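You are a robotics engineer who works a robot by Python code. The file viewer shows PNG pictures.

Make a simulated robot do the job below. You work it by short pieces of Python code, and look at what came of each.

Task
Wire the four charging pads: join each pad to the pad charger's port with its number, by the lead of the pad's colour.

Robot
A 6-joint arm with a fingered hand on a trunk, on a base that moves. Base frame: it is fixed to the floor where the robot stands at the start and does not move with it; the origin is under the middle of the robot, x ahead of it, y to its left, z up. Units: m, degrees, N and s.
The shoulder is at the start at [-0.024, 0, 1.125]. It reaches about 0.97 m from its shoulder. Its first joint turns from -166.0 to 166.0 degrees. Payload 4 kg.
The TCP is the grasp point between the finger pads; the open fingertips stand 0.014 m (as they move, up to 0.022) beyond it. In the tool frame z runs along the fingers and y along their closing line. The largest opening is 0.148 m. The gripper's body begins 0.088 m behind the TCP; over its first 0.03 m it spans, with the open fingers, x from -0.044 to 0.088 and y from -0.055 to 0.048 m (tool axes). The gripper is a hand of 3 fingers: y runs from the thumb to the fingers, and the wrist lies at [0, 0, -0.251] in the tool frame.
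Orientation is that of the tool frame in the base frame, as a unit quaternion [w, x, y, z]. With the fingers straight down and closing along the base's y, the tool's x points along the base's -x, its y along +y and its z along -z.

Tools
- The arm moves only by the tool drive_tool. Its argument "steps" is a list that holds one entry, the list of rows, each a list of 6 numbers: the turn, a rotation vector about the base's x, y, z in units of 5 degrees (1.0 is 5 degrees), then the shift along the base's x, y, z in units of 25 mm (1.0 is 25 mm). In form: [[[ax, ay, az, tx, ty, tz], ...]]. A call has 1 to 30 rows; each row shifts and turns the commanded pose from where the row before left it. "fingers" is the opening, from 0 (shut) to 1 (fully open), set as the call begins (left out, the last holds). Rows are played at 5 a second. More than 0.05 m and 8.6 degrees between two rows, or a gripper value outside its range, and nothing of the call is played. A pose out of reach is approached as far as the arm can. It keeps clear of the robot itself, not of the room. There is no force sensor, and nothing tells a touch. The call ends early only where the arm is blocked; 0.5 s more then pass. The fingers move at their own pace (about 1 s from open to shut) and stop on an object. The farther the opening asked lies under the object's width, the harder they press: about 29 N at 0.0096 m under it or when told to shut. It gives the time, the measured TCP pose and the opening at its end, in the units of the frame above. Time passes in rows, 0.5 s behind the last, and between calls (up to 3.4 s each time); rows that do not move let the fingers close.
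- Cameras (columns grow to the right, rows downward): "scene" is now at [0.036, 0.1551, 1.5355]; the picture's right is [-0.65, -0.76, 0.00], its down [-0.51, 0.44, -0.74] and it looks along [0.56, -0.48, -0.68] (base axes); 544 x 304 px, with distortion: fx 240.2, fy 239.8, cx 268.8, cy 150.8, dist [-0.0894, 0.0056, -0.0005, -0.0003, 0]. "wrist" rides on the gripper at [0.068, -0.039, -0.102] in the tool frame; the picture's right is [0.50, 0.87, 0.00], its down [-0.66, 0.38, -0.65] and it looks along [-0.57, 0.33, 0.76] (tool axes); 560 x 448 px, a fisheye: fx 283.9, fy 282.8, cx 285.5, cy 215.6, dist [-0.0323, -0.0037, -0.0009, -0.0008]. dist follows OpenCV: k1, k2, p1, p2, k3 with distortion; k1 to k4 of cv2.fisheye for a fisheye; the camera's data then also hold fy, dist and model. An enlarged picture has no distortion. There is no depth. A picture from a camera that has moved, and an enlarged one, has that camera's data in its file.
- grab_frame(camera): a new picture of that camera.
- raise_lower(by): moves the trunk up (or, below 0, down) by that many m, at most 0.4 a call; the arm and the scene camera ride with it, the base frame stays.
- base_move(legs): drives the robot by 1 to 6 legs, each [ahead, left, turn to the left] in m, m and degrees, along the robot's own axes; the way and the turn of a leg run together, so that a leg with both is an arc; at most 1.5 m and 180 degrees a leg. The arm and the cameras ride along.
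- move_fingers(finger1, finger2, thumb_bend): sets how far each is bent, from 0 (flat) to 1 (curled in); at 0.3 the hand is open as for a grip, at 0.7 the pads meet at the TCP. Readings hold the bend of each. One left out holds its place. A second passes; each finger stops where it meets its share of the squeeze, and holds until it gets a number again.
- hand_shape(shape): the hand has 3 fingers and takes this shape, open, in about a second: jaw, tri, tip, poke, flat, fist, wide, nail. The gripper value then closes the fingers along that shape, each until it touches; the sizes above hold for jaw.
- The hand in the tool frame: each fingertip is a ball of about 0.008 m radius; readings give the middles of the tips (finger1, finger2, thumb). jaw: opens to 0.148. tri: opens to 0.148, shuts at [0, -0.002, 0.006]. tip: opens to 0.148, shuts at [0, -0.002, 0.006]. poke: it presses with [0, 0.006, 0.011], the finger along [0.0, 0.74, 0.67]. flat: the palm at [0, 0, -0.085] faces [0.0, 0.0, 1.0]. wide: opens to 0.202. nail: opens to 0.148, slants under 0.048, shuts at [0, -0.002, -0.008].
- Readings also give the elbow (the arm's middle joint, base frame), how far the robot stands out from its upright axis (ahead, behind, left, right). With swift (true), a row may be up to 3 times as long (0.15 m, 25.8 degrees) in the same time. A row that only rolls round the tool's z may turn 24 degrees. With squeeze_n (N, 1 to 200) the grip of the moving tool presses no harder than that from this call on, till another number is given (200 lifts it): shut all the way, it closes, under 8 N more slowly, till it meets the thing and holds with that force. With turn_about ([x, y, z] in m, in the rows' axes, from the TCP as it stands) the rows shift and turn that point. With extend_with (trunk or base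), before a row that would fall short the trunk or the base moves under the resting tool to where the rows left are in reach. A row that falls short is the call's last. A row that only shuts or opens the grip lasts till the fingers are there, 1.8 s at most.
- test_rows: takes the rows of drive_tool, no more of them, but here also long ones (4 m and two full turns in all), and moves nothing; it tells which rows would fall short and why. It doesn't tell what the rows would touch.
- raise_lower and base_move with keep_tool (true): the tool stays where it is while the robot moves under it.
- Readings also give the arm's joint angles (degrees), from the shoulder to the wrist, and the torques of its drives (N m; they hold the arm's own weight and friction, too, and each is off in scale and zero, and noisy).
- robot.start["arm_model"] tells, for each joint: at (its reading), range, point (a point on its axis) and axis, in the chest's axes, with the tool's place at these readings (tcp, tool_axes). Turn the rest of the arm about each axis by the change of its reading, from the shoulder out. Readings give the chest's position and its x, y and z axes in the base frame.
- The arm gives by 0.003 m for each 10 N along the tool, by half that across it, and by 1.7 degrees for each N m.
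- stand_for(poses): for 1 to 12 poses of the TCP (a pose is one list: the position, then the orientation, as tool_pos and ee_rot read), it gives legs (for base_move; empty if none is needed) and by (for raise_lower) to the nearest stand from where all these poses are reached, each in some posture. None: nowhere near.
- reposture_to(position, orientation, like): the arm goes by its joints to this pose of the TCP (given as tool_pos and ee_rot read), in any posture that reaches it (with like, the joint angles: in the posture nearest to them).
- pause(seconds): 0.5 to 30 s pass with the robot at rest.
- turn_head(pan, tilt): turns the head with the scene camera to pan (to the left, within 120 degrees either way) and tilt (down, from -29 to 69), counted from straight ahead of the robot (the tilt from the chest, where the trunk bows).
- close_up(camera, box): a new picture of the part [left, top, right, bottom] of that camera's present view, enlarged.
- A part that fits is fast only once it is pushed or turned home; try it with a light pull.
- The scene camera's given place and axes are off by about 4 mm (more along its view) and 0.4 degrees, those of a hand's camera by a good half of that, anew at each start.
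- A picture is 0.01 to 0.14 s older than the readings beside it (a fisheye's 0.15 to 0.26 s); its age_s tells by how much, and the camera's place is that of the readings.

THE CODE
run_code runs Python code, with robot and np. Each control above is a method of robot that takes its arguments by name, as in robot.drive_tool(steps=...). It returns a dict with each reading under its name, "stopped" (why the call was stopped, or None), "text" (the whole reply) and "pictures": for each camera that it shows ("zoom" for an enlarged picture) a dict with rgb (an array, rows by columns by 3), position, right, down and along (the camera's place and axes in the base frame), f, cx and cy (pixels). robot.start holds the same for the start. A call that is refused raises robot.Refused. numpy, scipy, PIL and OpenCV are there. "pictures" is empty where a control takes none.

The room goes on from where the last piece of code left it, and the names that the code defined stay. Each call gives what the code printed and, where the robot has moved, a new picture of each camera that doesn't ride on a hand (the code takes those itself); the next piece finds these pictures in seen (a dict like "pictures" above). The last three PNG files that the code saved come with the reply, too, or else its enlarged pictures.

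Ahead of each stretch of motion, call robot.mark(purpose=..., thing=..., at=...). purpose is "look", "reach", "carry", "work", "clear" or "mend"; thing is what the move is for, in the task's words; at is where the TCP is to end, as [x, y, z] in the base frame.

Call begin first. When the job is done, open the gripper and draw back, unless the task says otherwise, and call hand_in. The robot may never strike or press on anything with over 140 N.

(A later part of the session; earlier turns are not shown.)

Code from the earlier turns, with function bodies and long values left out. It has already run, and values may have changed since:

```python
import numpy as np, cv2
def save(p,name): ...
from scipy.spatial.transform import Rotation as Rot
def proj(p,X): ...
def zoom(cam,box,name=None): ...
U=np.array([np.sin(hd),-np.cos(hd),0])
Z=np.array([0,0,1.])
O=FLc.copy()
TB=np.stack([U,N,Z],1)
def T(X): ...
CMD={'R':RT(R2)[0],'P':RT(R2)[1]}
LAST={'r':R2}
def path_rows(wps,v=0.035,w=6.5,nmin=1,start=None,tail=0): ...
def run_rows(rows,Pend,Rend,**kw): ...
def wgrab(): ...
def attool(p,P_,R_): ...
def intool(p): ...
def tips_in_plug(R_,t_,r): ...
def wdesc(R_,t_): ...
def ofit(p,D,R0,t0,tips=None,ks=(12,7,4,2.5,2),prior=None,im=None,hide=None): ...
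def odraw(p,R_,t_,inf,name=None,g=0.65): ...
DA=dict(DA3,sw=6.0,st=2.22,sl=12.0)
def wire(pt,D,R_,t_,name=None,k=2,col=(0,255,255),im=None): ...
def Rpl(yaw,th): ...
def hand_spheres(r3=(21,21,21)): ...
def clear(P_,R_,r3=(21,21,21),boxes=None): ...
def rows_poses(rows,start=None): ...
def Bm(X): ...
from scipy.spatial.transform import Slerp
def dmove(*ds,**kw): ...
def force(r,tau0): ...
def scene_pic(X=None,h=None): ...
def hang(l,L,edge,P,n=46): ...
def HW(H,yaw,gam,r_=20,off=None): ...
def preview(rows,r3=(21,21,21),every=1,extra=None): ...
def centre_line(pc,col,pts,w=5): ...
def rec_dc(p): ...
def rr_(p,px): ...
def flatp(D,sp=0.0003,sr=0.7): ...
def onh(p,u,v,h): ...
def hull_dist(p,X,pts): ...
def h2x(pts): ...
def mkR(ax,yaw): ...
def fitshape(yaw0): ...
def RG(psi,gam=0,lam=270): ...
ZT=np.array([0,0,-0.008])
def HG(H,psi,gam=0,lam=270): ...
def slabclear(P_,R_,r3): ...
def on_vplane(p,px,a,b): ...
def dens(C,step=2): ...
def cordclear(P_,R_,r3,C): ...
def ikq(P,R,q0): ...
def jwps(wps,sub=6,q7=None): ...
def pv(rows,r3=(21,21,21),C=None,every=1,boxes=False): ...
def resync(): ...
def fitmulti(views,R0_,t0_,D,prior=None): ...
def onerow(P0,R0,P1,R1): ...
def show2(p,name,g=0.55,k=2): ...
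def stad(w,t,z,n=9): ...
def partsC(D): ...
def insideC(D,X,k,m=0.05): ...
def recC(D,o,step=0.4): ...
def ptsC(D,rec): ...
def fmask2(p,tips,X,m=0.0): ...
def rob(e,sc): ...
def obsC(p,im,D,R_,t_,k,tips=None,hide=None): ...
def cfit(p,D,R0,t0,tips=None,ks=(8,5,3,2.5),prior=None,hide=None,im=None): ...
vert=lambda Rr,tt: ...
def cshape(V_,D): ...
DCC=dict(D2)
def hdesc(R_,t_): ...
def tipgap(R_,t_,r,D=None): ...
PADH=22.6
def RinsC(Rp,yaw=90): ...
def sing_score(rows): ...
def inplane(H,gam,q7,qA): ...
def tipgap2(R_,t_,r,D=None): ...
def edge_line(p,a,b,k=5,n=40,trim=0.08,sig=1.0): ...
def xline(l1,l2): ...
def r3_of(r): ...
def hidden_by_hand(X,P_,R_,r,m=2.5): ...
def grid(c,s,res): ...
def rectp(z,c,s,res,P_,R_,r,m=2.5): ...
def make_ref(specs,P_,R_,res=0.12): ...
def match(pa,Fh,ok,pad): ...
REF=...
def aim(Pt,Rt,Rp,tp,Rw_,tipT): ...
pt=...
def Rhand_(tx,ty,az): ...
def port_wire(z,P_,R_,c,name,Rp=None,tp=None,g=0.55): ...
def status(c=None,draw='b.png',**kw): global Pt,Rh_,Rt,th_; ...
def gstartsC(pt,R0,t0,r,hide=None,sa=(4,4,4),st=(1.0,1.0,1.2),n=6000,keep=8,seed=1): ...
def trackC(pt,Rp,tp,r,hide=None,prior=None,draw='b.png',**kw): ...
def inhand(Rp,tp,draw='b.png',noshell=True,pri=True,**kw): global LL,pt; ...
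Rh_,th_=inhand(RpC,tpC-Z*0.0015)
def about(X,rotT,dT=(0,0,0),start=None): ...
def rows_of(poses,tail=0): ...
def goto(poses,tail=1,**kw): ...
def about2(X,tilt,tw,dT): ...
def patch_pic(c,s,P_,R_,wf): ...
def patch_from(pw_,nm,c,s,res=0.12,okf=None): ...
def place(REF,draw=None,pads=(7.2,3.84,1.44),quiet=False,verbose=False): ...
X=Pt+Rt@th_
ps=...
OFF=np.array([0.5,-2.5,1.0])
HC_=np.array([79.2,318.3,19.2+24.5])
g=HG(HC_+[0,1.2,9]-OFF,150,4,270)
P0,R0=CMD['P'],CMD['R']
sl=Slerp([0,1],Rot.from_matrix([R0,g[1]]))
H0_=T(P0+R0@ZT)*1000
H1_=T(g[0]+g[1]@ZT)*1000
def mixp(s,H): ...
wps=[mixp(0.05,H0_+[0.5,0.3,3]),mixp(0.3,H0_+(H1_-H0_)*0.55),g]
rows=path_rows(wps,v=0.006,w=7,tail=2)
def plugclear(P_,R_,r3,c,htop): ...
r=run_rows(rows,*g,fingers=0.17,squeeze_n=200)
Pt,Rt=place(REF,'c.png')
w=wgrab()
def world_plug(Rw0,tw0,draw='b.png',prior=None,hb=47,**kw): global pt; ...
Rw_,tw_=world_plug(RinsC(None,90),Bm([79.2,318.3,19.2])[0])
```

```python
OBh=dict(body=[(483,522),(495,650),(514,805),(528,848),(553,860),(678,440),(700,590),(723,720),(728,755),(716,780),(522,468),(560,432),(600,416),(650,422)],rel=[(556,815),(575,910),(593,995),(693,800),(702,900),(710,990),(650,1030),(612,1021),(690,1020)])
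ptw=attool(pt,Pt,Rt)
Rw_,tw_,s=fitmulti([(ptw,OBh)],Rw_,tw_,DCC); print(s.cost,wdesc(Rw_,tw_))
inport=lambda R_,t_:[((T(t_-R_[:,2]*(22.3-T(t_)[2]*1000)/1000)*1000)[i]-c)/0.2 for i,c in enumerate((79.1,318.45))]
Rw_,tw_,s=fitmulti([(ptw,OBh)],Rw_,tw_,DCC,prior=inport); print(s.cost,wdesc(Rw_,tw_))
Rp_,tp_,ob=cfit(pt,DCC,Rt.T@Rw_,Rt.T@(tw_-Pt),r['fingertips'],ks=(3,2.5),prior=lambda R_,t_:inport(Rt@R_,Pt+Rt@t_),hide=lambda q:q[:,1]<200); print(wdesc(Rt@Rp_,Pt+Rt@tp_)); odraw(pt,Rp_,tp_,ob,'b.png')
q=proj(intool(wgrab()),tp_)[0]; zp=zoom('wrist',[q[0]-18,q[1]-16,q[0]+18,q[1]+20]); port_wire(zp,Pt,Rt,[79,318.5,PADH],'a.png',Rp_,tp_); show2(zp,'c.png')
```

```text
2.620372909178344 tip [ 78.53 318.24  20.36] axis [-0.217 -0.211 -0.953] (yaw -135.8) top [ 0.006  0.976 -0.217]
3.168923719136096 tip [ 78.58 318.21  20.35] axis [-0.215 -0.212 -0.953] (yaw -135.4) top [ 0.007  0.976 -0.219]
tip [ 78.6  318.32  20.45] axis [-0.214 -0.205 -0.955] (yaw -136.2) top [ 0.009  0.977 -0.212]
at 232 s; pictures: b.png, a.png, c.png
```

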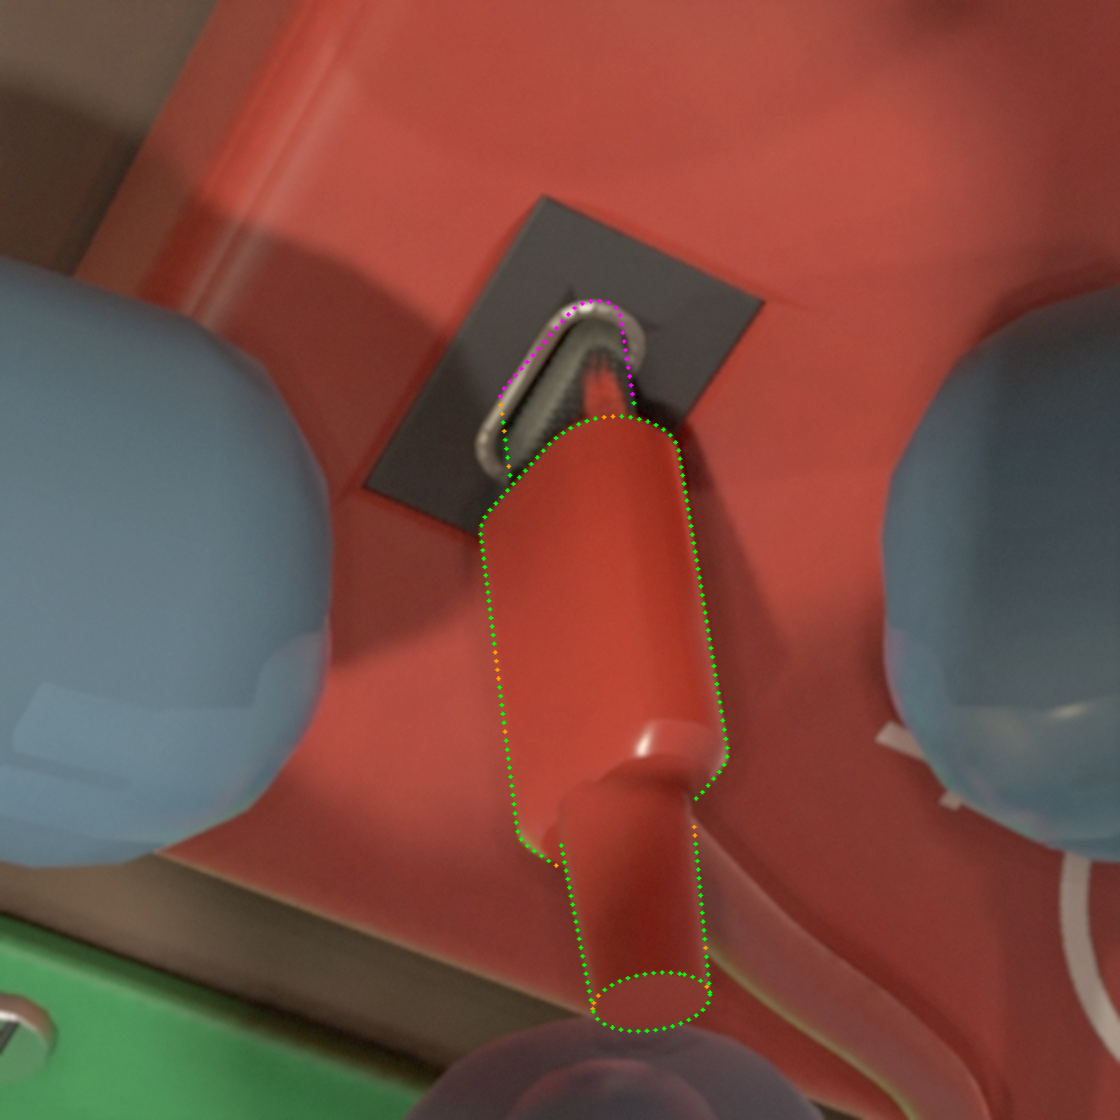

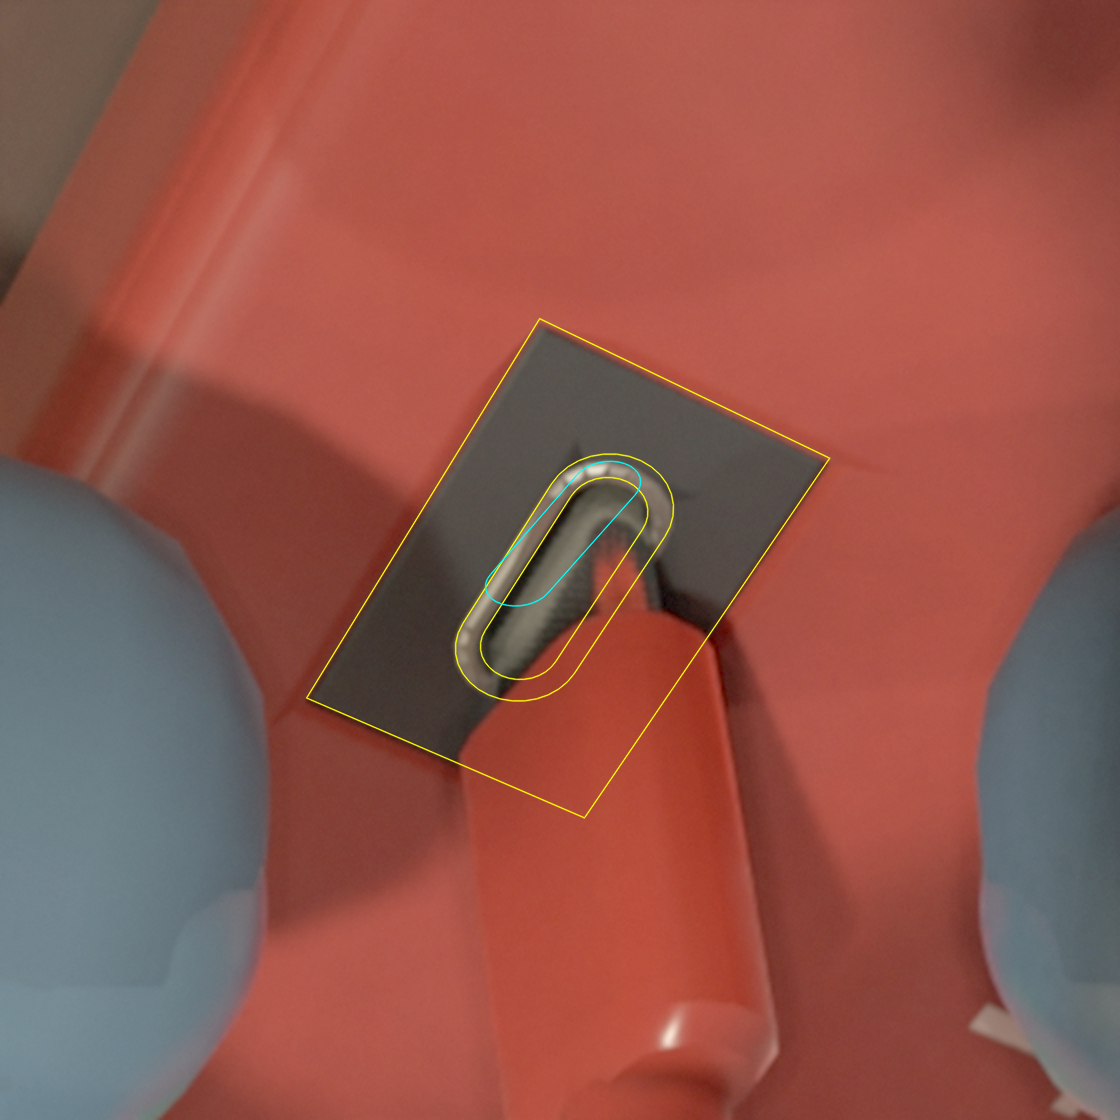

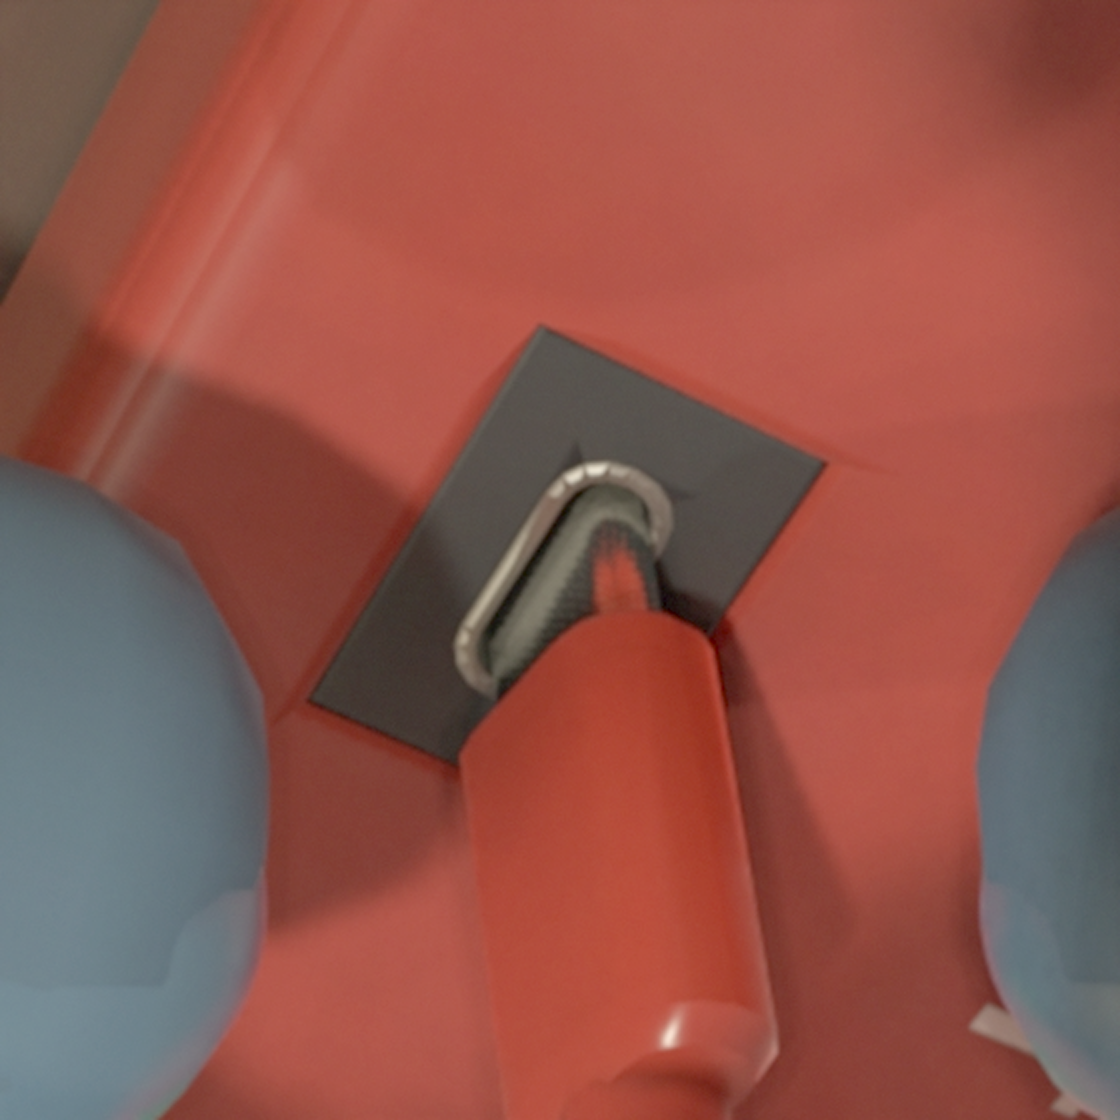

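```python
Rw_,tw_=Rt@Rp_,Pt+Rt@tp_
Hn_=T(Pt+Rt@ZT)*1000; d=np.array([80.8,321.4,41.8])-Hn_; print(Hn_,d)
r=dmove([d[0],d[1],d[2]*0.25],[0,0,d[2]*0.45],[0,0,d[2]*0.3],tail=1)
Pt,Rt=place(REF); print('H',T(Pt+Rt@ZT)*1000)
Rw_,tw_=world_plug(Rw_,tw_,prior=inport,hide=lambda q:q[:,1]<190,sa=(3,3,2),st=(0.6,0.6,0.6))
print(tips_in_plug(Rt.T@Rw_,Rt.T@(tw_-Pt),r).round(1))
```

```text
[ 78.2887 319.3798  53.4928] [  2.5113   2.0202 -11.6928]
t 233.1 tcp(T) [ 81.5484 326.1659  32.8   ] err mm(T) [0.3372 1.5876 0.7733] rot err [ 0.0344 -0.1313 -0.0902] stopped None
 bend [0.69, 0.69, 0.57] tips [[0.0173, 0.0099, -0.008], [-0.0177, 0.0102, -0.0086], [-0.0004, -0.0204, -0.0083]] 
 q [-13.0, 64.7, 0.0, 44.8, -3.2, 59.3, 14.3] tau [0.32, -27.16, 0.25, -6.36, -0.1, -0.29, -0.08]
place: true-read [-0.06 -3.69  0.56] true-cmd [ 0.27 -2.1   1.33] rot [0.03 0.   0.02] sd [0.11 0.08 0.21]
    [('port', 0.63, [0.01, 0.0]), ('screw', 0.94, [0.09, -0.1]), ('flange', 0.91, [-0.07, 0.07]), ('g1', 0.97, [0.01, -0.0])]
H [ 81.4653 321.9101  41.3394]
   tool tip [ 2.97 -5.04 12.78] axis tilt x 11.99 y -15.65 normal az 90.5 124 154
   tool tip [ 2.97 -5.04 12.78] axis tilt x 11.99 y -15.65 normal az 90.5 124 154
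   tool tip [ 2.97 -5.04 12.78] axis tilt x 11.99 y -15.65 normal az 90.5 124 154
tip [ 78.53 318.36  20.25] axis [-0.206 -0.202 -0.957] (yaw -135.5) top [ 0.01   0.978 -0.209]
[[ 19.1   8.5 -20.6]
 [-15.    8.9 -28.5]
 [ -0.1 -20.6 -16.4]]
at 233 s; pictures: scene, b.png
```

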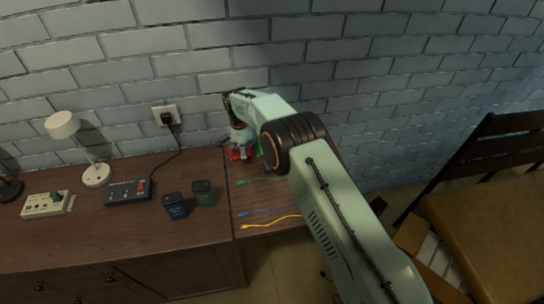

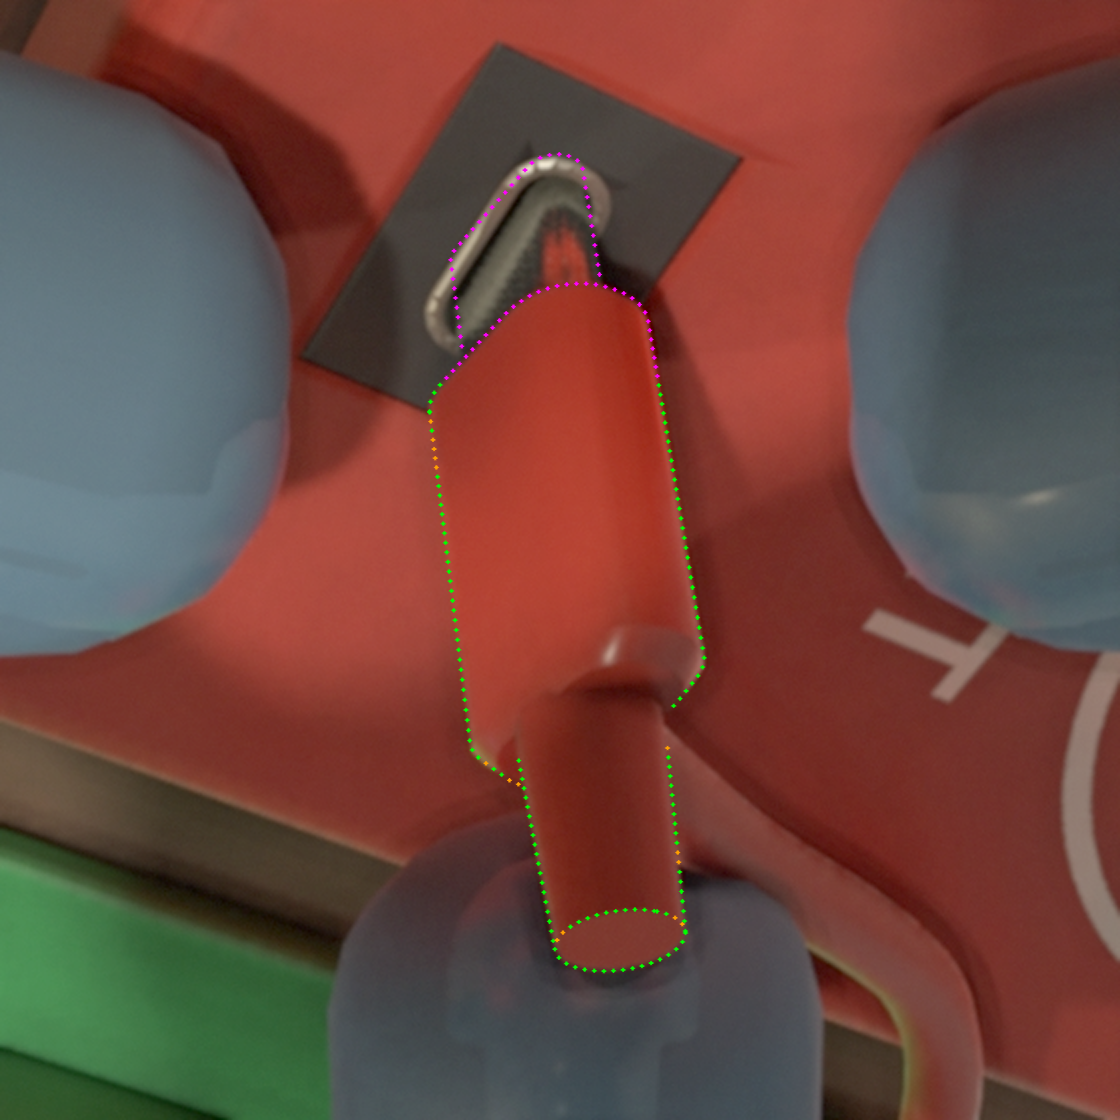

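```python
r=dmove([-1.2,-1.0,-0.5],[-1.2,-0.9,-0.3],[0,0,0],[0,0,0],tail=1,fingers=0.02,squeeze_n=5)
Pt,Rt=place(REF); print('H',T(Pt+Rt@ZT)*1000); TAU0=r['joint torques']
Rw0=RinsC(None,90); tw0=Bm([79.1,318.4,20.3])[0]
y0=proj(intool(pt) if False else pt,Rt.T@(tw0+Z*0.013-Pt))[0,1]
Rw_,tw_=world_plug(Rw0,tw0,prior=inport,hide=lambda q:q[:,1]<250,sa=(5,5,2),st=(0.8,0.8,0.8))
print(tips_in_plug(Rt.T@Rw_,Rt.T@(tw_-Pt),r).round(1))
```

```text
t 234.5 tcp(T) [ 79.3307 323.501   32.    ] err mm(T) [0.5194 0.8228 0.7733] rot err [ 0.0344 -0.1313 -0.0902] stopped None
 bend [0.73, 0.73, 0.62] tips [[0.0102, 0.0045, -0.0082], [-0.0098, 0.0048, -0.0086], [-0.0003, -0.0105, -0.0081]] 
 q [-13.3, 64.5, 0.0, 45.3, -3.3, 58.9, 14.6] tau [0.37, -26.4, 0.15, -6.35, 0.04, -0.21, -0.09]
place: true-read [-0.91 -2.41  0.53] true-cmd [-0.39 -1.58  1.3 ] rot [0.19 0.04 0.01] sd [0.1  0.13 0.32]
    [('screw', 0.93, [0.1, -0.08]), ('flange', 0.91, [-0.11, 0.08]), ('g1', 0.97, [-0.04, -0.09]), ('c1', 0.77, [-0.03, -0.02]), ('cscrew', 0.54, [0.14, 0.25])]
H [ 78.4102 320.5053  40.5064]
   tool tip [-0.57 -3.53 12.33] axis tilt x 0.87 y -6.10 normal az 94.9 76 88
   tool tip [-0.57 -3.53 12.33] axis tilt x 0.87 y -6.10 normal az 94.9 76 88
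   tool tip [-0.57 -3.55 12.35] axis tilt x 0.89 y -6.14 normal az 94.8 75 88
tip [ 79.01 318.48  19.97] axis [-0.014 -0.033 -0.999] (yaw -112.6) top [ 0.086  0.996 -0.034]
[[ 11.5   4.8 -21.1]
 [ -8.4   6.8 -21.8]
 [ -0.2  -9.1 -19.6]]
at 234 s; pictures: scene, b.png
```

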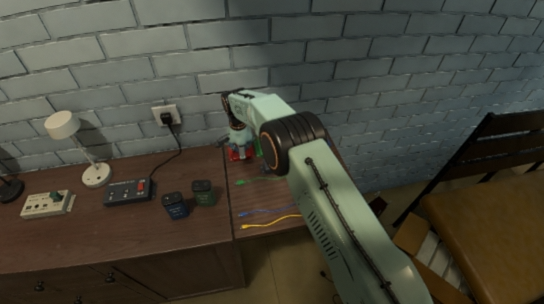

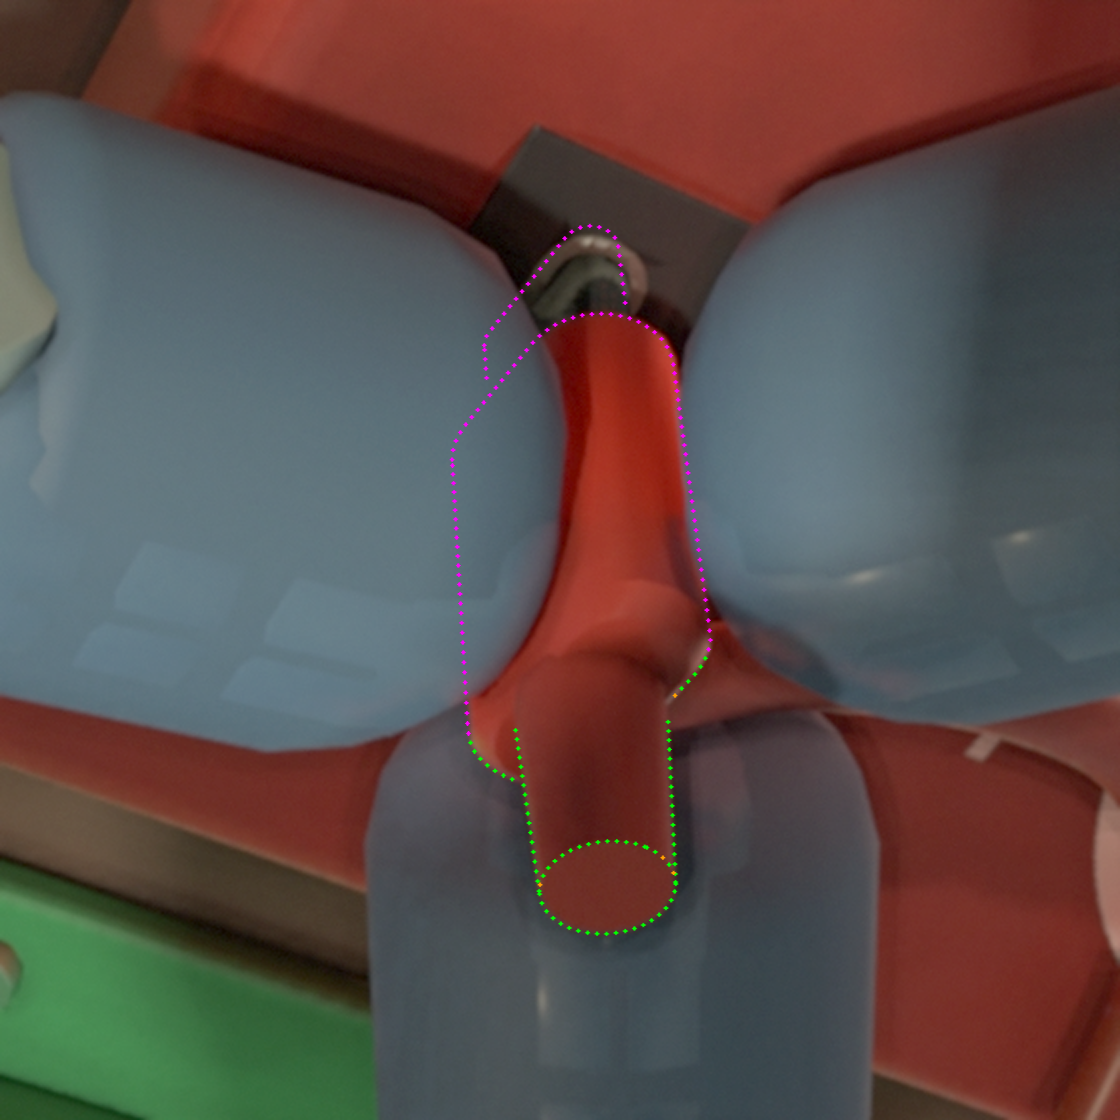

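```python
def seat_status(c,Rw0=None,tw0=None,ymin=150):
    global Pt,Rt,Rw_,tw_
    r=LAST['r']; Pt,Rt=place(REF); print('H',(T(Pt+Rt@ZT)*1000).round(2),'force',(force(r,TAU0)@TB).round(1))
    pr=lambda R_,t_:[((T(t_-R_[:,2]*(22.3-T(t_)[2]*1000)/1000)*1000)[i]-c_)/0.2 for i,c_ in enumerate(c)]+[np.degrees(R_[:,1]@U)/2]
    Rp=Rt.T@Rw0; tp=Rt.T@(tw0-Pt); q=proj(intool(wgrab()),tp-Rp[:,2]*0.017)[0]; z=intool(zoom('wrist',[q[0]-47,q[1]-47,q[0]+47,q[1]+47])); y0=proj(z,tp-Rp[:,2]*0.0055)[0,1]-25
    Rw_,tw_=world_plug(Rw0,tw0,prior=pr,hide=lambda q:q[:,1]<y0,sa=(4,4,2),st=(0.6,0.6,1.5))
    print(tips_in_plug(Rt.T@Rw_,Rt.T@(tw_-Pt),r).round(1))
r=dmove([0,0,-0.5],[0,0,-2],[0,0.3,-2.2],[0,0.4,-2.2],[0,0.4,-2.1],tail=1,squeeze_n=15)
seat_status((79.05,318.45),RinsC(None,90),Bm([79.05,318.45,17.5])[0])
```

```text
t 235.8 tcp(T) [ 79.2137 323.8835  27.8   ] err mm(T) [0.4024 0.1053 5.5733] rot err [ 0.1025 -0.0392 -0.0869] stopped None
 bend [0.74, 0.74, 0.61] tips [[0.0098, 0.0045, -0.0089], [-0.0084, 0.0048, -0.0089], [0.0001, -0.0107, -0.0096]] 
 q [-13.2, 65.0, 0.0, 44.9, -3.2, 58.8, 14.6] tau [1.6, -18.97, 0.54, -3.12, -0.21, -0.58, -0.15]
place: true-read [-0.67 -2.74  1.42] true-cmd [-0.27 -2.64  6.99] rot [ 0.18 -0.06 -0.03] sd [0.1  0.13 0.33]
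    [('screw', 0.91, [0.09, -0.09]), ('flange', 0.92, [-0.09, 0.08]), ('g1', 0.97, [-0.17, -0.1]), ('c1', 0.81, [-0.04, -0.01]), ('cscrew', 0.58, [0.18, 0.3])]
H [ 78.53 320.54  37.19] force [ 2.7 -0.  11.8]
   tool tip [-0.44 -3.37  9.94] axis tilt x 1.75 y -3.39 normal az 90.6 82 111
   tool tip [-0.44 -3.37  9.95] axis tilt x 1.75 y -3.39 normal az 90.6 81 111
   tool tip [-0.45 -3.37  9.93] axis tilt x 1.72 y -3.38 normal az 90.5 81 111
tip [ 79.   318.52  19.05] axis [-0.029  0.016 -0.999] (yaw 151.3) top [0.012 1.    0.015]
[[ 10.9   6.6 -19. ]
 [ -7.3   7.1 -19.5]
 [  1.   -8.5 -19.1]]
at 236 s; pictures: scene, b.png
```

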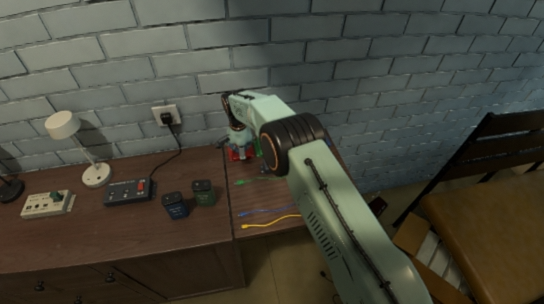

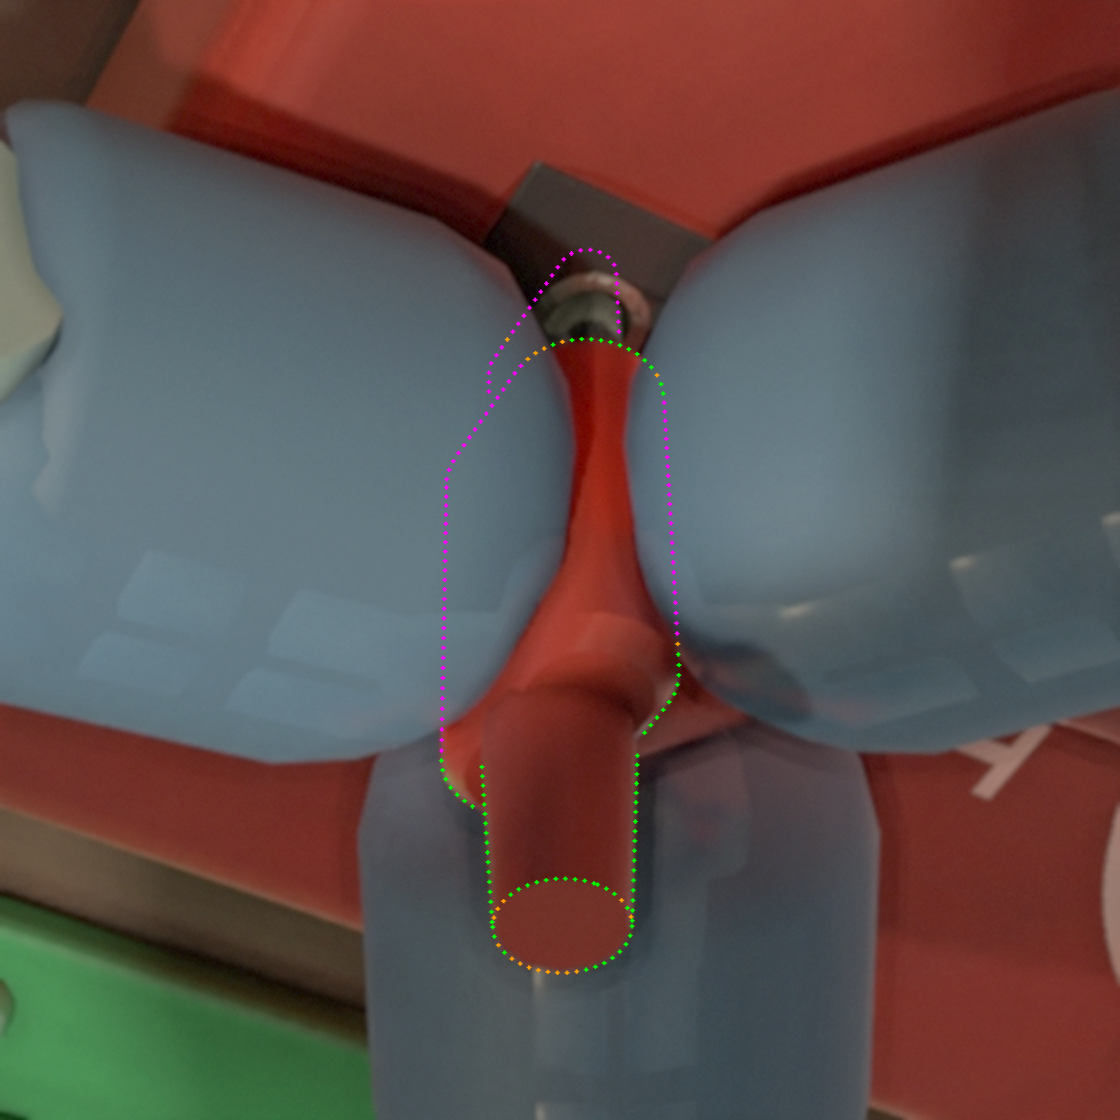

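```python
r=dmove([0,0.3,-2],[0,0.4,-2],[0,0.3,-2],tail=1,squeeze_n=20)
seat_status((79.05,318.45),RinsC(None,90),Bm([79.05,318.45,17.0])[0])
```

```text
t 236.7 tcp(T) [ 79.2296 324.5158  24.1   ] err mm(T) [ 0.4183 -0.2624  7.8733] rot err [ 0.1025 -0.0392 -0.0869] stopped None
 bend [0.74, 0.74, 0.61] tips [[0.0085, 0.0042, -0.0094], [-0.0084, 0.0048, -0.0089], [0.0001, -0.0107, -0.0096]] 
 q [-13.2, 65.8, 0.0, 44.1, -3.3, 58.9, 14.5] tau [2.15, -16.4, 0.6, -3.44, -0.39, -1.38, -0.11]
place: true-read [-0.55 -3.19  1.21] true-cmd [-0.13 -3.45  9.08] rot [ 0.18 -0.09 -0.03] sd [0.11 0.13 0.32]
    [('screw', 0.88, [0.1, -0.09]), ('flange', 0.93, [-0.1, 0.09]), ('g1', 0.97, [-0.17, -0.11]), ('c1', 0.88, [-0.04, -0.01]), ('cscrew', 0.59, [0.15, 0.34])]
H [ 78.66 320.73  33.29] force [ 6.2  1.1 15.7]
   tool tip [-0.25 -3.58  9.7 ] axis tilt x 1.36 y -3.59 normal az 90.7 64 86
   tool tip [-0.25 -3.58  9.7 ] axis tilt x 1.36 y -3.58 normal az 90.6 64 86
   tool tip [-0.25 -3.58  9.7 ] axis tilt x 1.36 y -3.59 normal az 90.7 64 86
tip [ 78.95 318.48  15.37] axis [-0.021  0.012 -1.   ] (yaw 150.5) top [0.014 1.    0.012]
[[  9.3   6.5 -19.3]
 [ -7.6   7.3 -19.3]
 [  0.7  -8.3 -18.8]]
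at 237 s; pictures: scene, b.png
```

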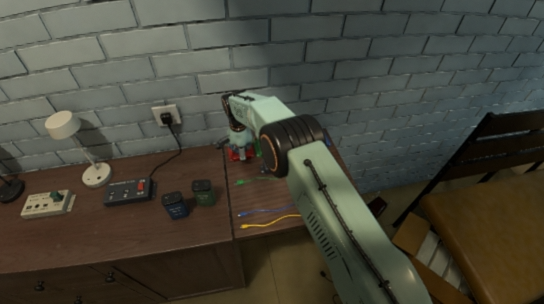

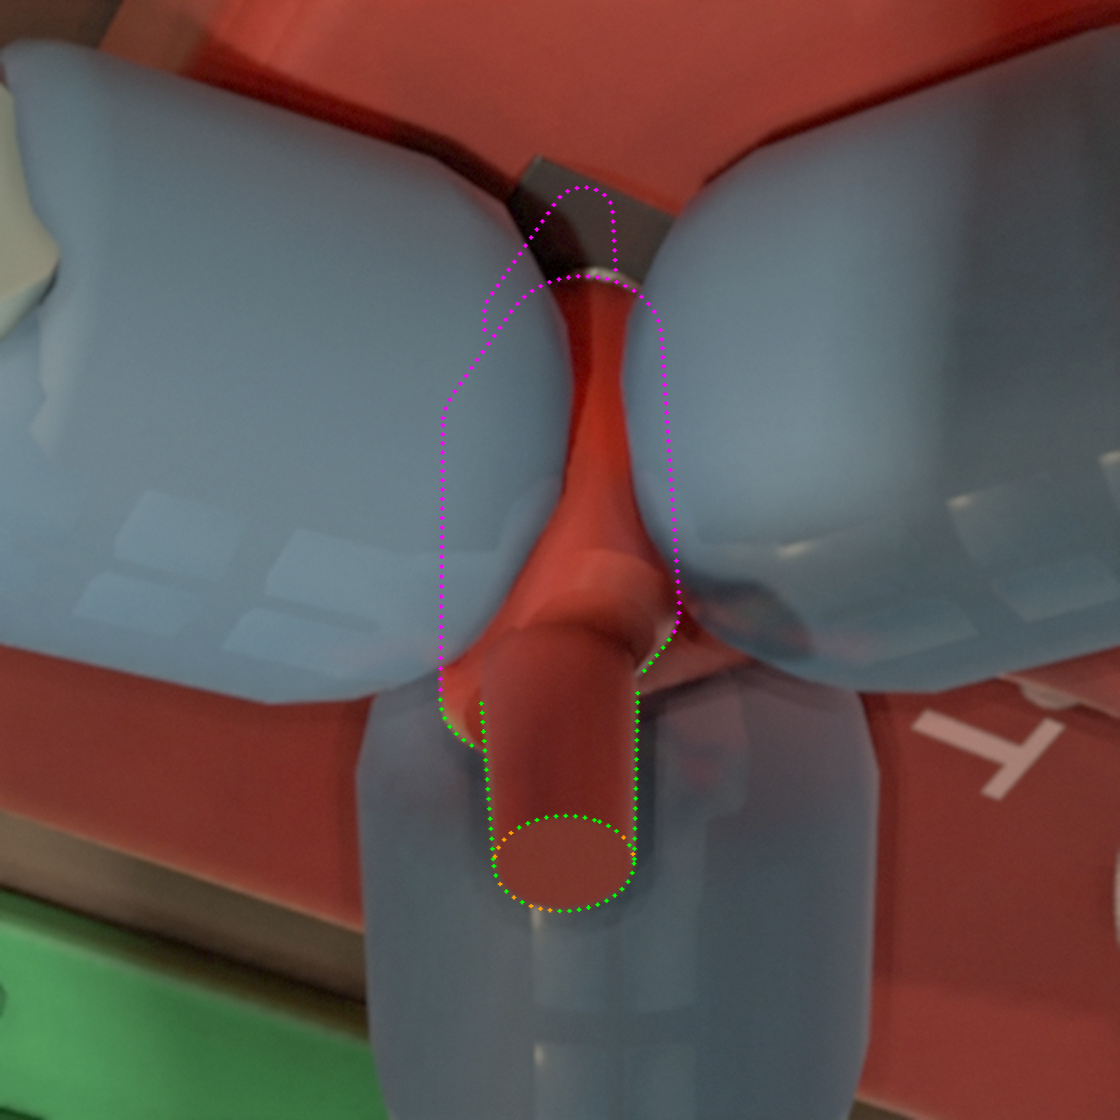

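```python
r=dmove([0,0.3,-1.5],[0,0.3,-1.5],tail=1)
seat_status((79.05,318.45),RinsC(None,90),Bm([79.05,318.45,15.3])[0])
```

```text
t 237.6 tcp(T) [ 78.6771 323.9286  24.2   ] err mm(T) [-0.1342 -1.4496 10.9733] rot err [ 0.1945 -0.1073 -0.0893] stopped None
 bend [0.74, 0.74, 0.61] tips [[0.0085, 0.0042, -0.0094], [-0.0094, 0.0056, -0.0096], [0.0001, -0.0107, -0.0096]] 
 q [-13.2, 65.8, 0.0, 44.2, -3.2, 58.6, 14.5] tau [3.01, -12.85, -0.08, -1.01, -0.8, -0.86, -0.06]
place: true-read [ 0.04 -2.    0.11] true-cmd [-0.1  -3.45 11.09] rot [ 0.15 -0.08 -0.01] sd [0.1  0.13 0.32]
    [('screw', 0.88, [0.09, -0.09]), ('flange', 0.92, [-0.09, 0.08]), ('g1', 0.97, [-0.07, -0.08]), ('c1', 0.9, [-0.04, -0.02]), ('cscrew', 0.62, [0.04, 0.5])]
H [ 78.69 321.32  32.29] force [ 5.4 -0.9 20.5]
   tool tip [-0.28 -4.17  8.89] axis tilt x 1.03 y -4.34 normal az 90.1 69 93
   tool tip [-0.29 -4.17  8.89] axis tilt x 1.03 y -4.34 normal az 90.1 69 93
   tool tip [-0.29 -4.18  8.9 ] axis tilt x 1.04 y -4.36 normal az 90.1 68 93
tip [ 79.02 318.44  15.13] axis [-0.015  0.    -1.   ] (yaw 179.7) top [0.003 1.    0.   ]
[[  9.1   7.  -18.7]
 [ -8.8   8.4 -19.3]
 [  0.7  -7.9 -17.9]]
at 238 s; pictures: scene, b.png
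```

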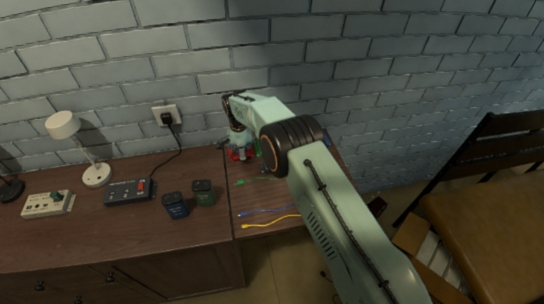

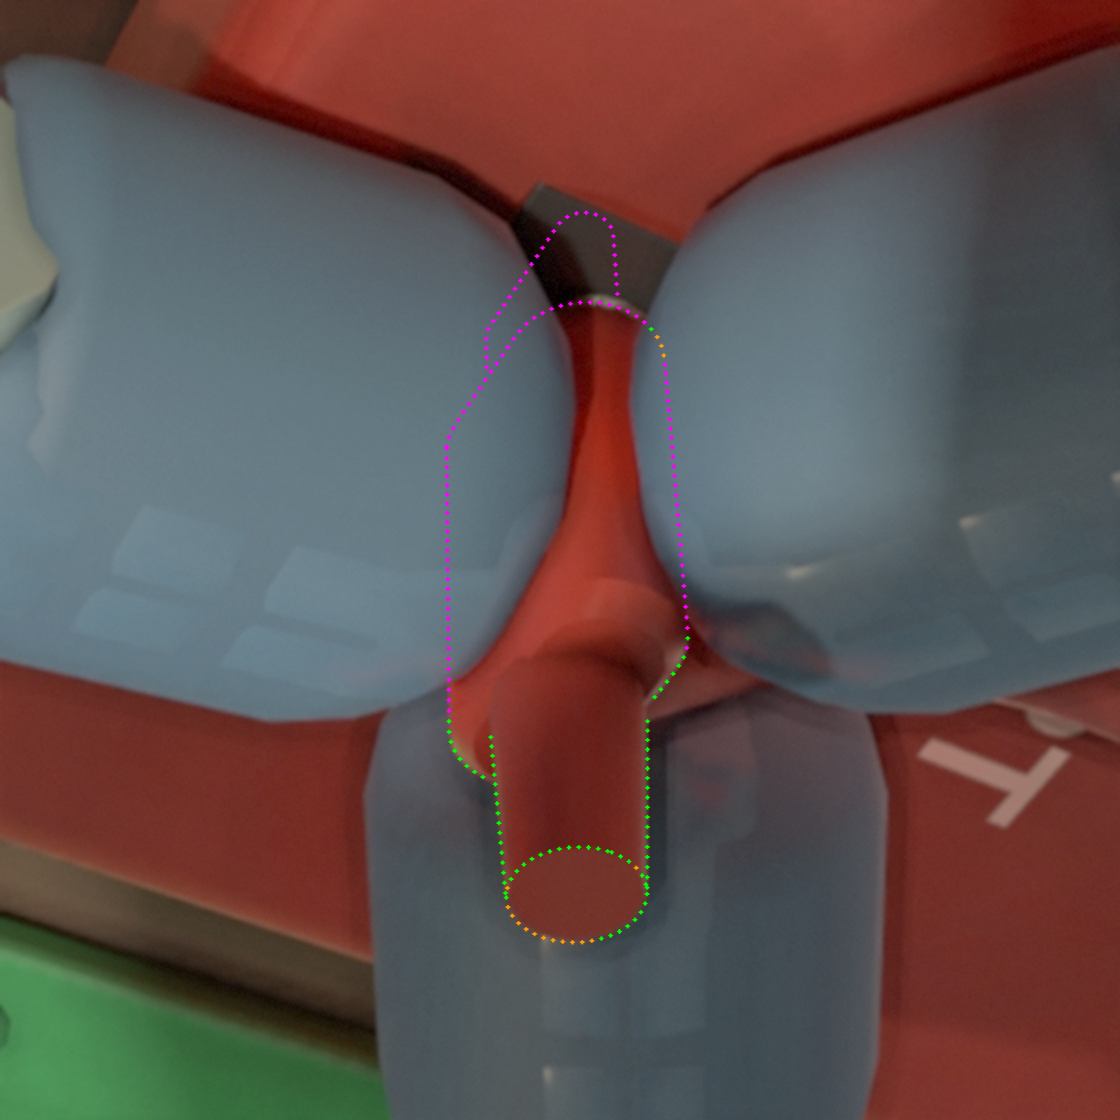

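```python
r=dmove([0,-0.5,4],[0,-0.5,4.5],[0,-0.4,3.5],[0,-0.2,2.2],tail=1)
seat_status((79.05,318.45),RinsC(None,90),Bm([79.05,318.45,15.3])[0])
w=wgrab(); save(w,'a.png')
```

```text
t 239.8 tcp(T) [ 79.5962 324.0005  26.3   ] err mm(T) [ 0.785   0.2223 -1.1267] rot err [ 0.0344 -0.1313 -0.0902] stopped None
 bend [0.73, 0.73, 0.61] tips [[0.0084, 0.004, -0.0082], [-0.009, 0.0054, -0.0081], [-0.0002, -0.0126, -0.0077]] 
 q [-13.2, 65.1, 0.0, 44.8, -3.3, 58.8, 14.5] tau [2.36, -28.73, 0.55, -7.94, -0.58, -0.57, -0.1]
place: true-read [-0.65 -2.04  1.5 ] true-cmd [ 0.13 -1.82  0.37] rot [0.16 0.04 0.06] sd [0.1  0.13 0.33]
    [('screw', 0.92, [0.12, -0.09]), ('flange', 0.91, [-0.07, 0.08]), ('g1', 0.96, [-0.06, -0.02]), ('c1', 0.85, [0.05, -0.0])]
H [ 78.93 321.38  35.78] force [ 2.6 -1.7 -2.9]
   tool tip [-0.06 -4.57 11.87] axis tilt x 1.54 y -4.39 normal az 90.4 73 101
   tool tip [-0.07 -4.57 11.86] axis tilt x 1.52 y -4.38 normal az 90.4 73 101
   tool tip [-0.07 -4.57 11.86] axis tilt x 1.51 y -4.38 normal az 90.4 72 101
tip [ 79.02 318.27  15.63] axis [-0.025 -0.004 -1.   ] (yaw -172.0) top [ 0.008  1.    -0.004]
[[  9.1   6.9 -20.4]
 [ -8.3   8.5 -20.9]
 [  0.3  -9.5 -18.9]]
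at 240 s; pictures: scene, b.png, a.png
```

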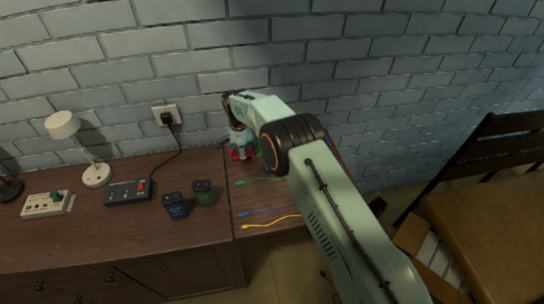

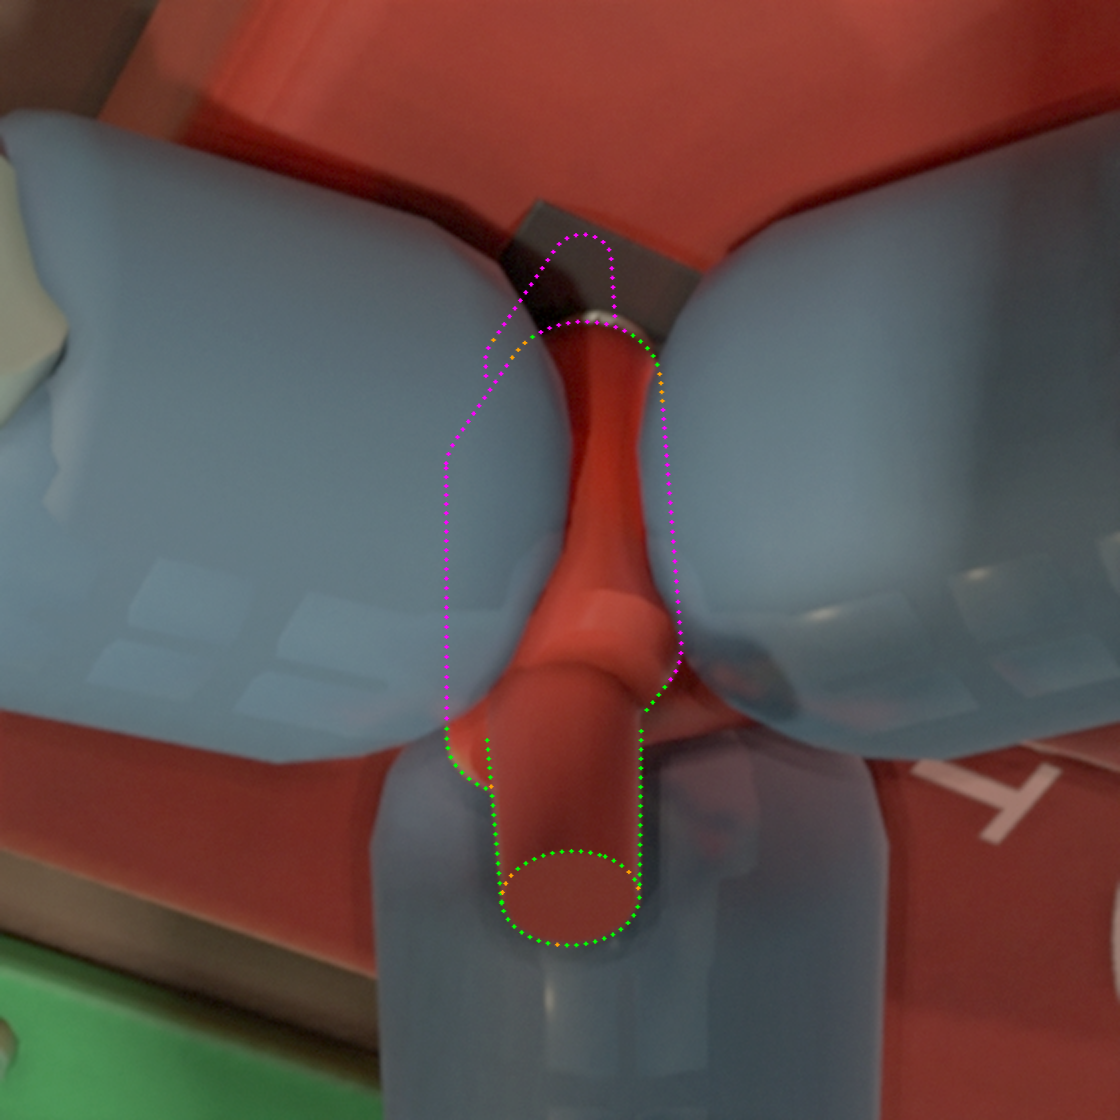

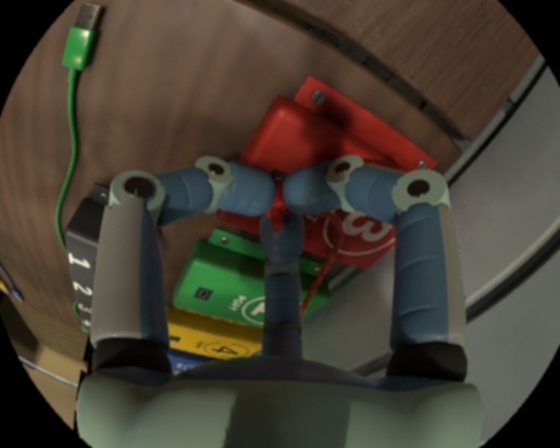

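```python
zg=attool(zoom('wrist',[40,0,134,94]),Pt,Rt); show2(zg,'a.png',0.7)
zs=scene_pic(Bm([60,203,4])[0],25); show2(zs,'b.png',0.7)
```

```text
at 240 s; pictures: a.png, b.png
```

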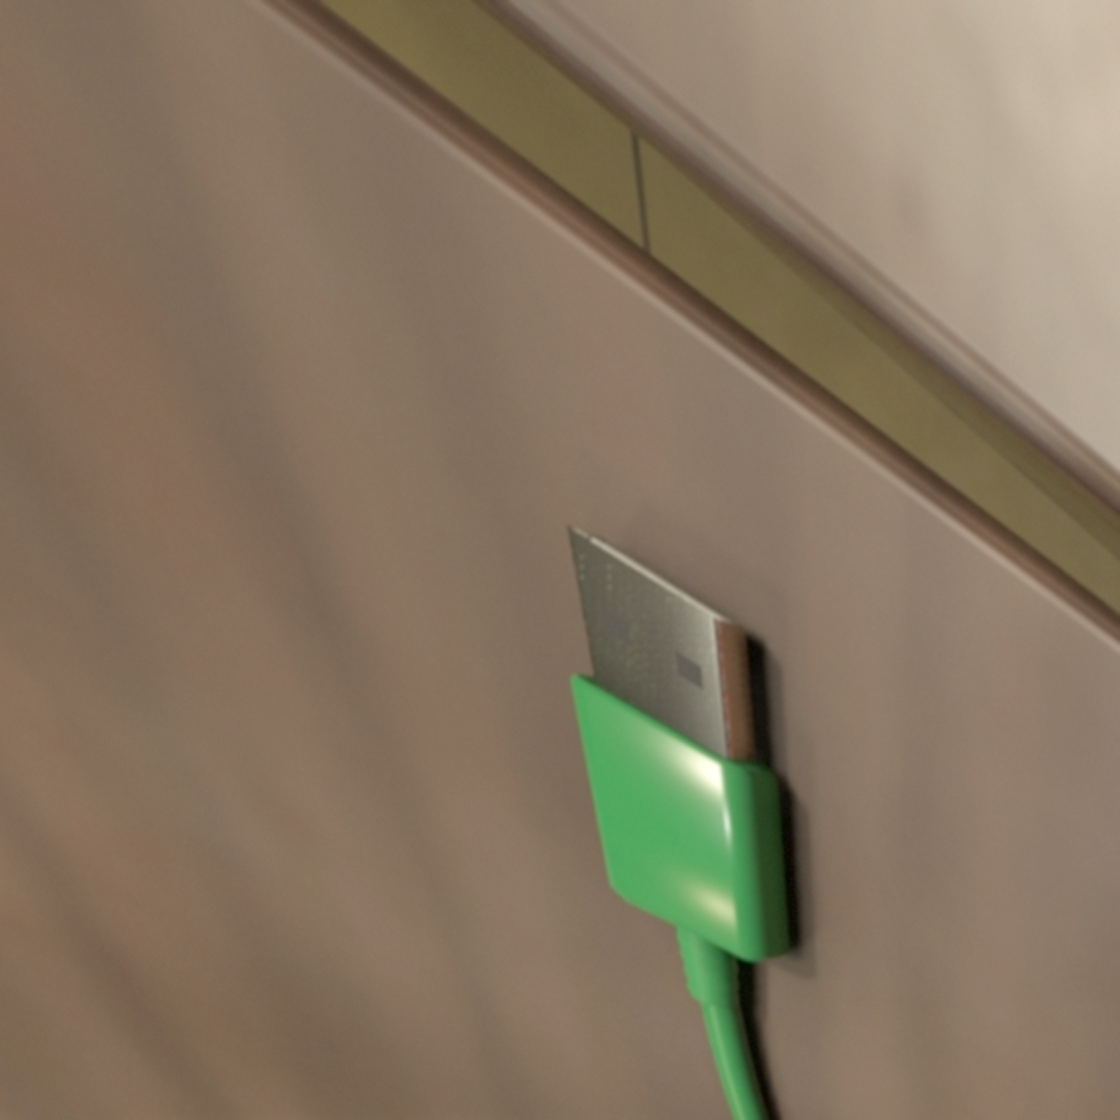

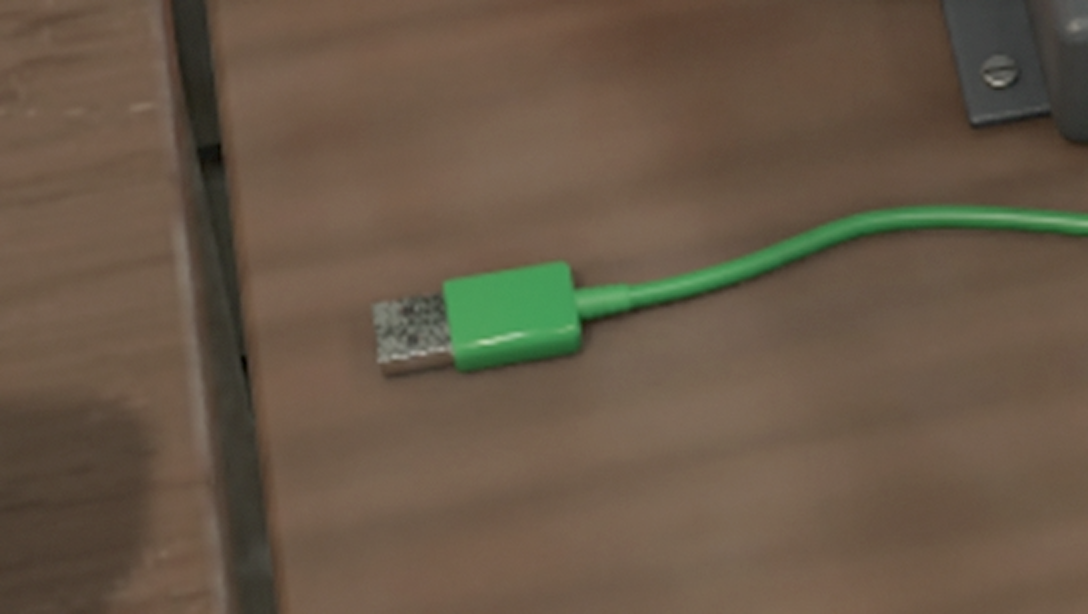

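```python
zt_=zoom('wrist',[72,0,112,30]); show2(zt_,'a.png',0.8)
Rg0=Rpl(180,0); tg0=Bm([32,203,3.93])[0]
tp0_=onh(zg,657/2,575/2,6.15); print(T(tp0_)*1000)
tg0=tp0_-Z*0.00222
flatA=lambda Rr,tt:[(T(tt)[2]-0.00393)/0.0004,np.degrees(Rr[2,2])/0.7,np.degrees(Rr[2,0])/0.7]
RgA,tgA,inf=ofit(zg,DA,Rg0,tg0,None,ks=(14,9,5,3,2),prior=flatA); print(wdesc(RgA,tgA),inf['score'],inf['nvis']); odraw(zg,RgA,tgA,inf,'b.png')
wire(zs,DA,RgA,tgA,'c.png')
```

```text
[ 34.0072 199.9888   6.15  ]
tip [ 34.77 198.63   3.76] axis [-1.    -0.007 -0.004] (yaw -179.6) top [-0.004 -0.002  1.   ] 123.76176899657409 151
at 240 s; pictures: a.png, b.png, c.png
```

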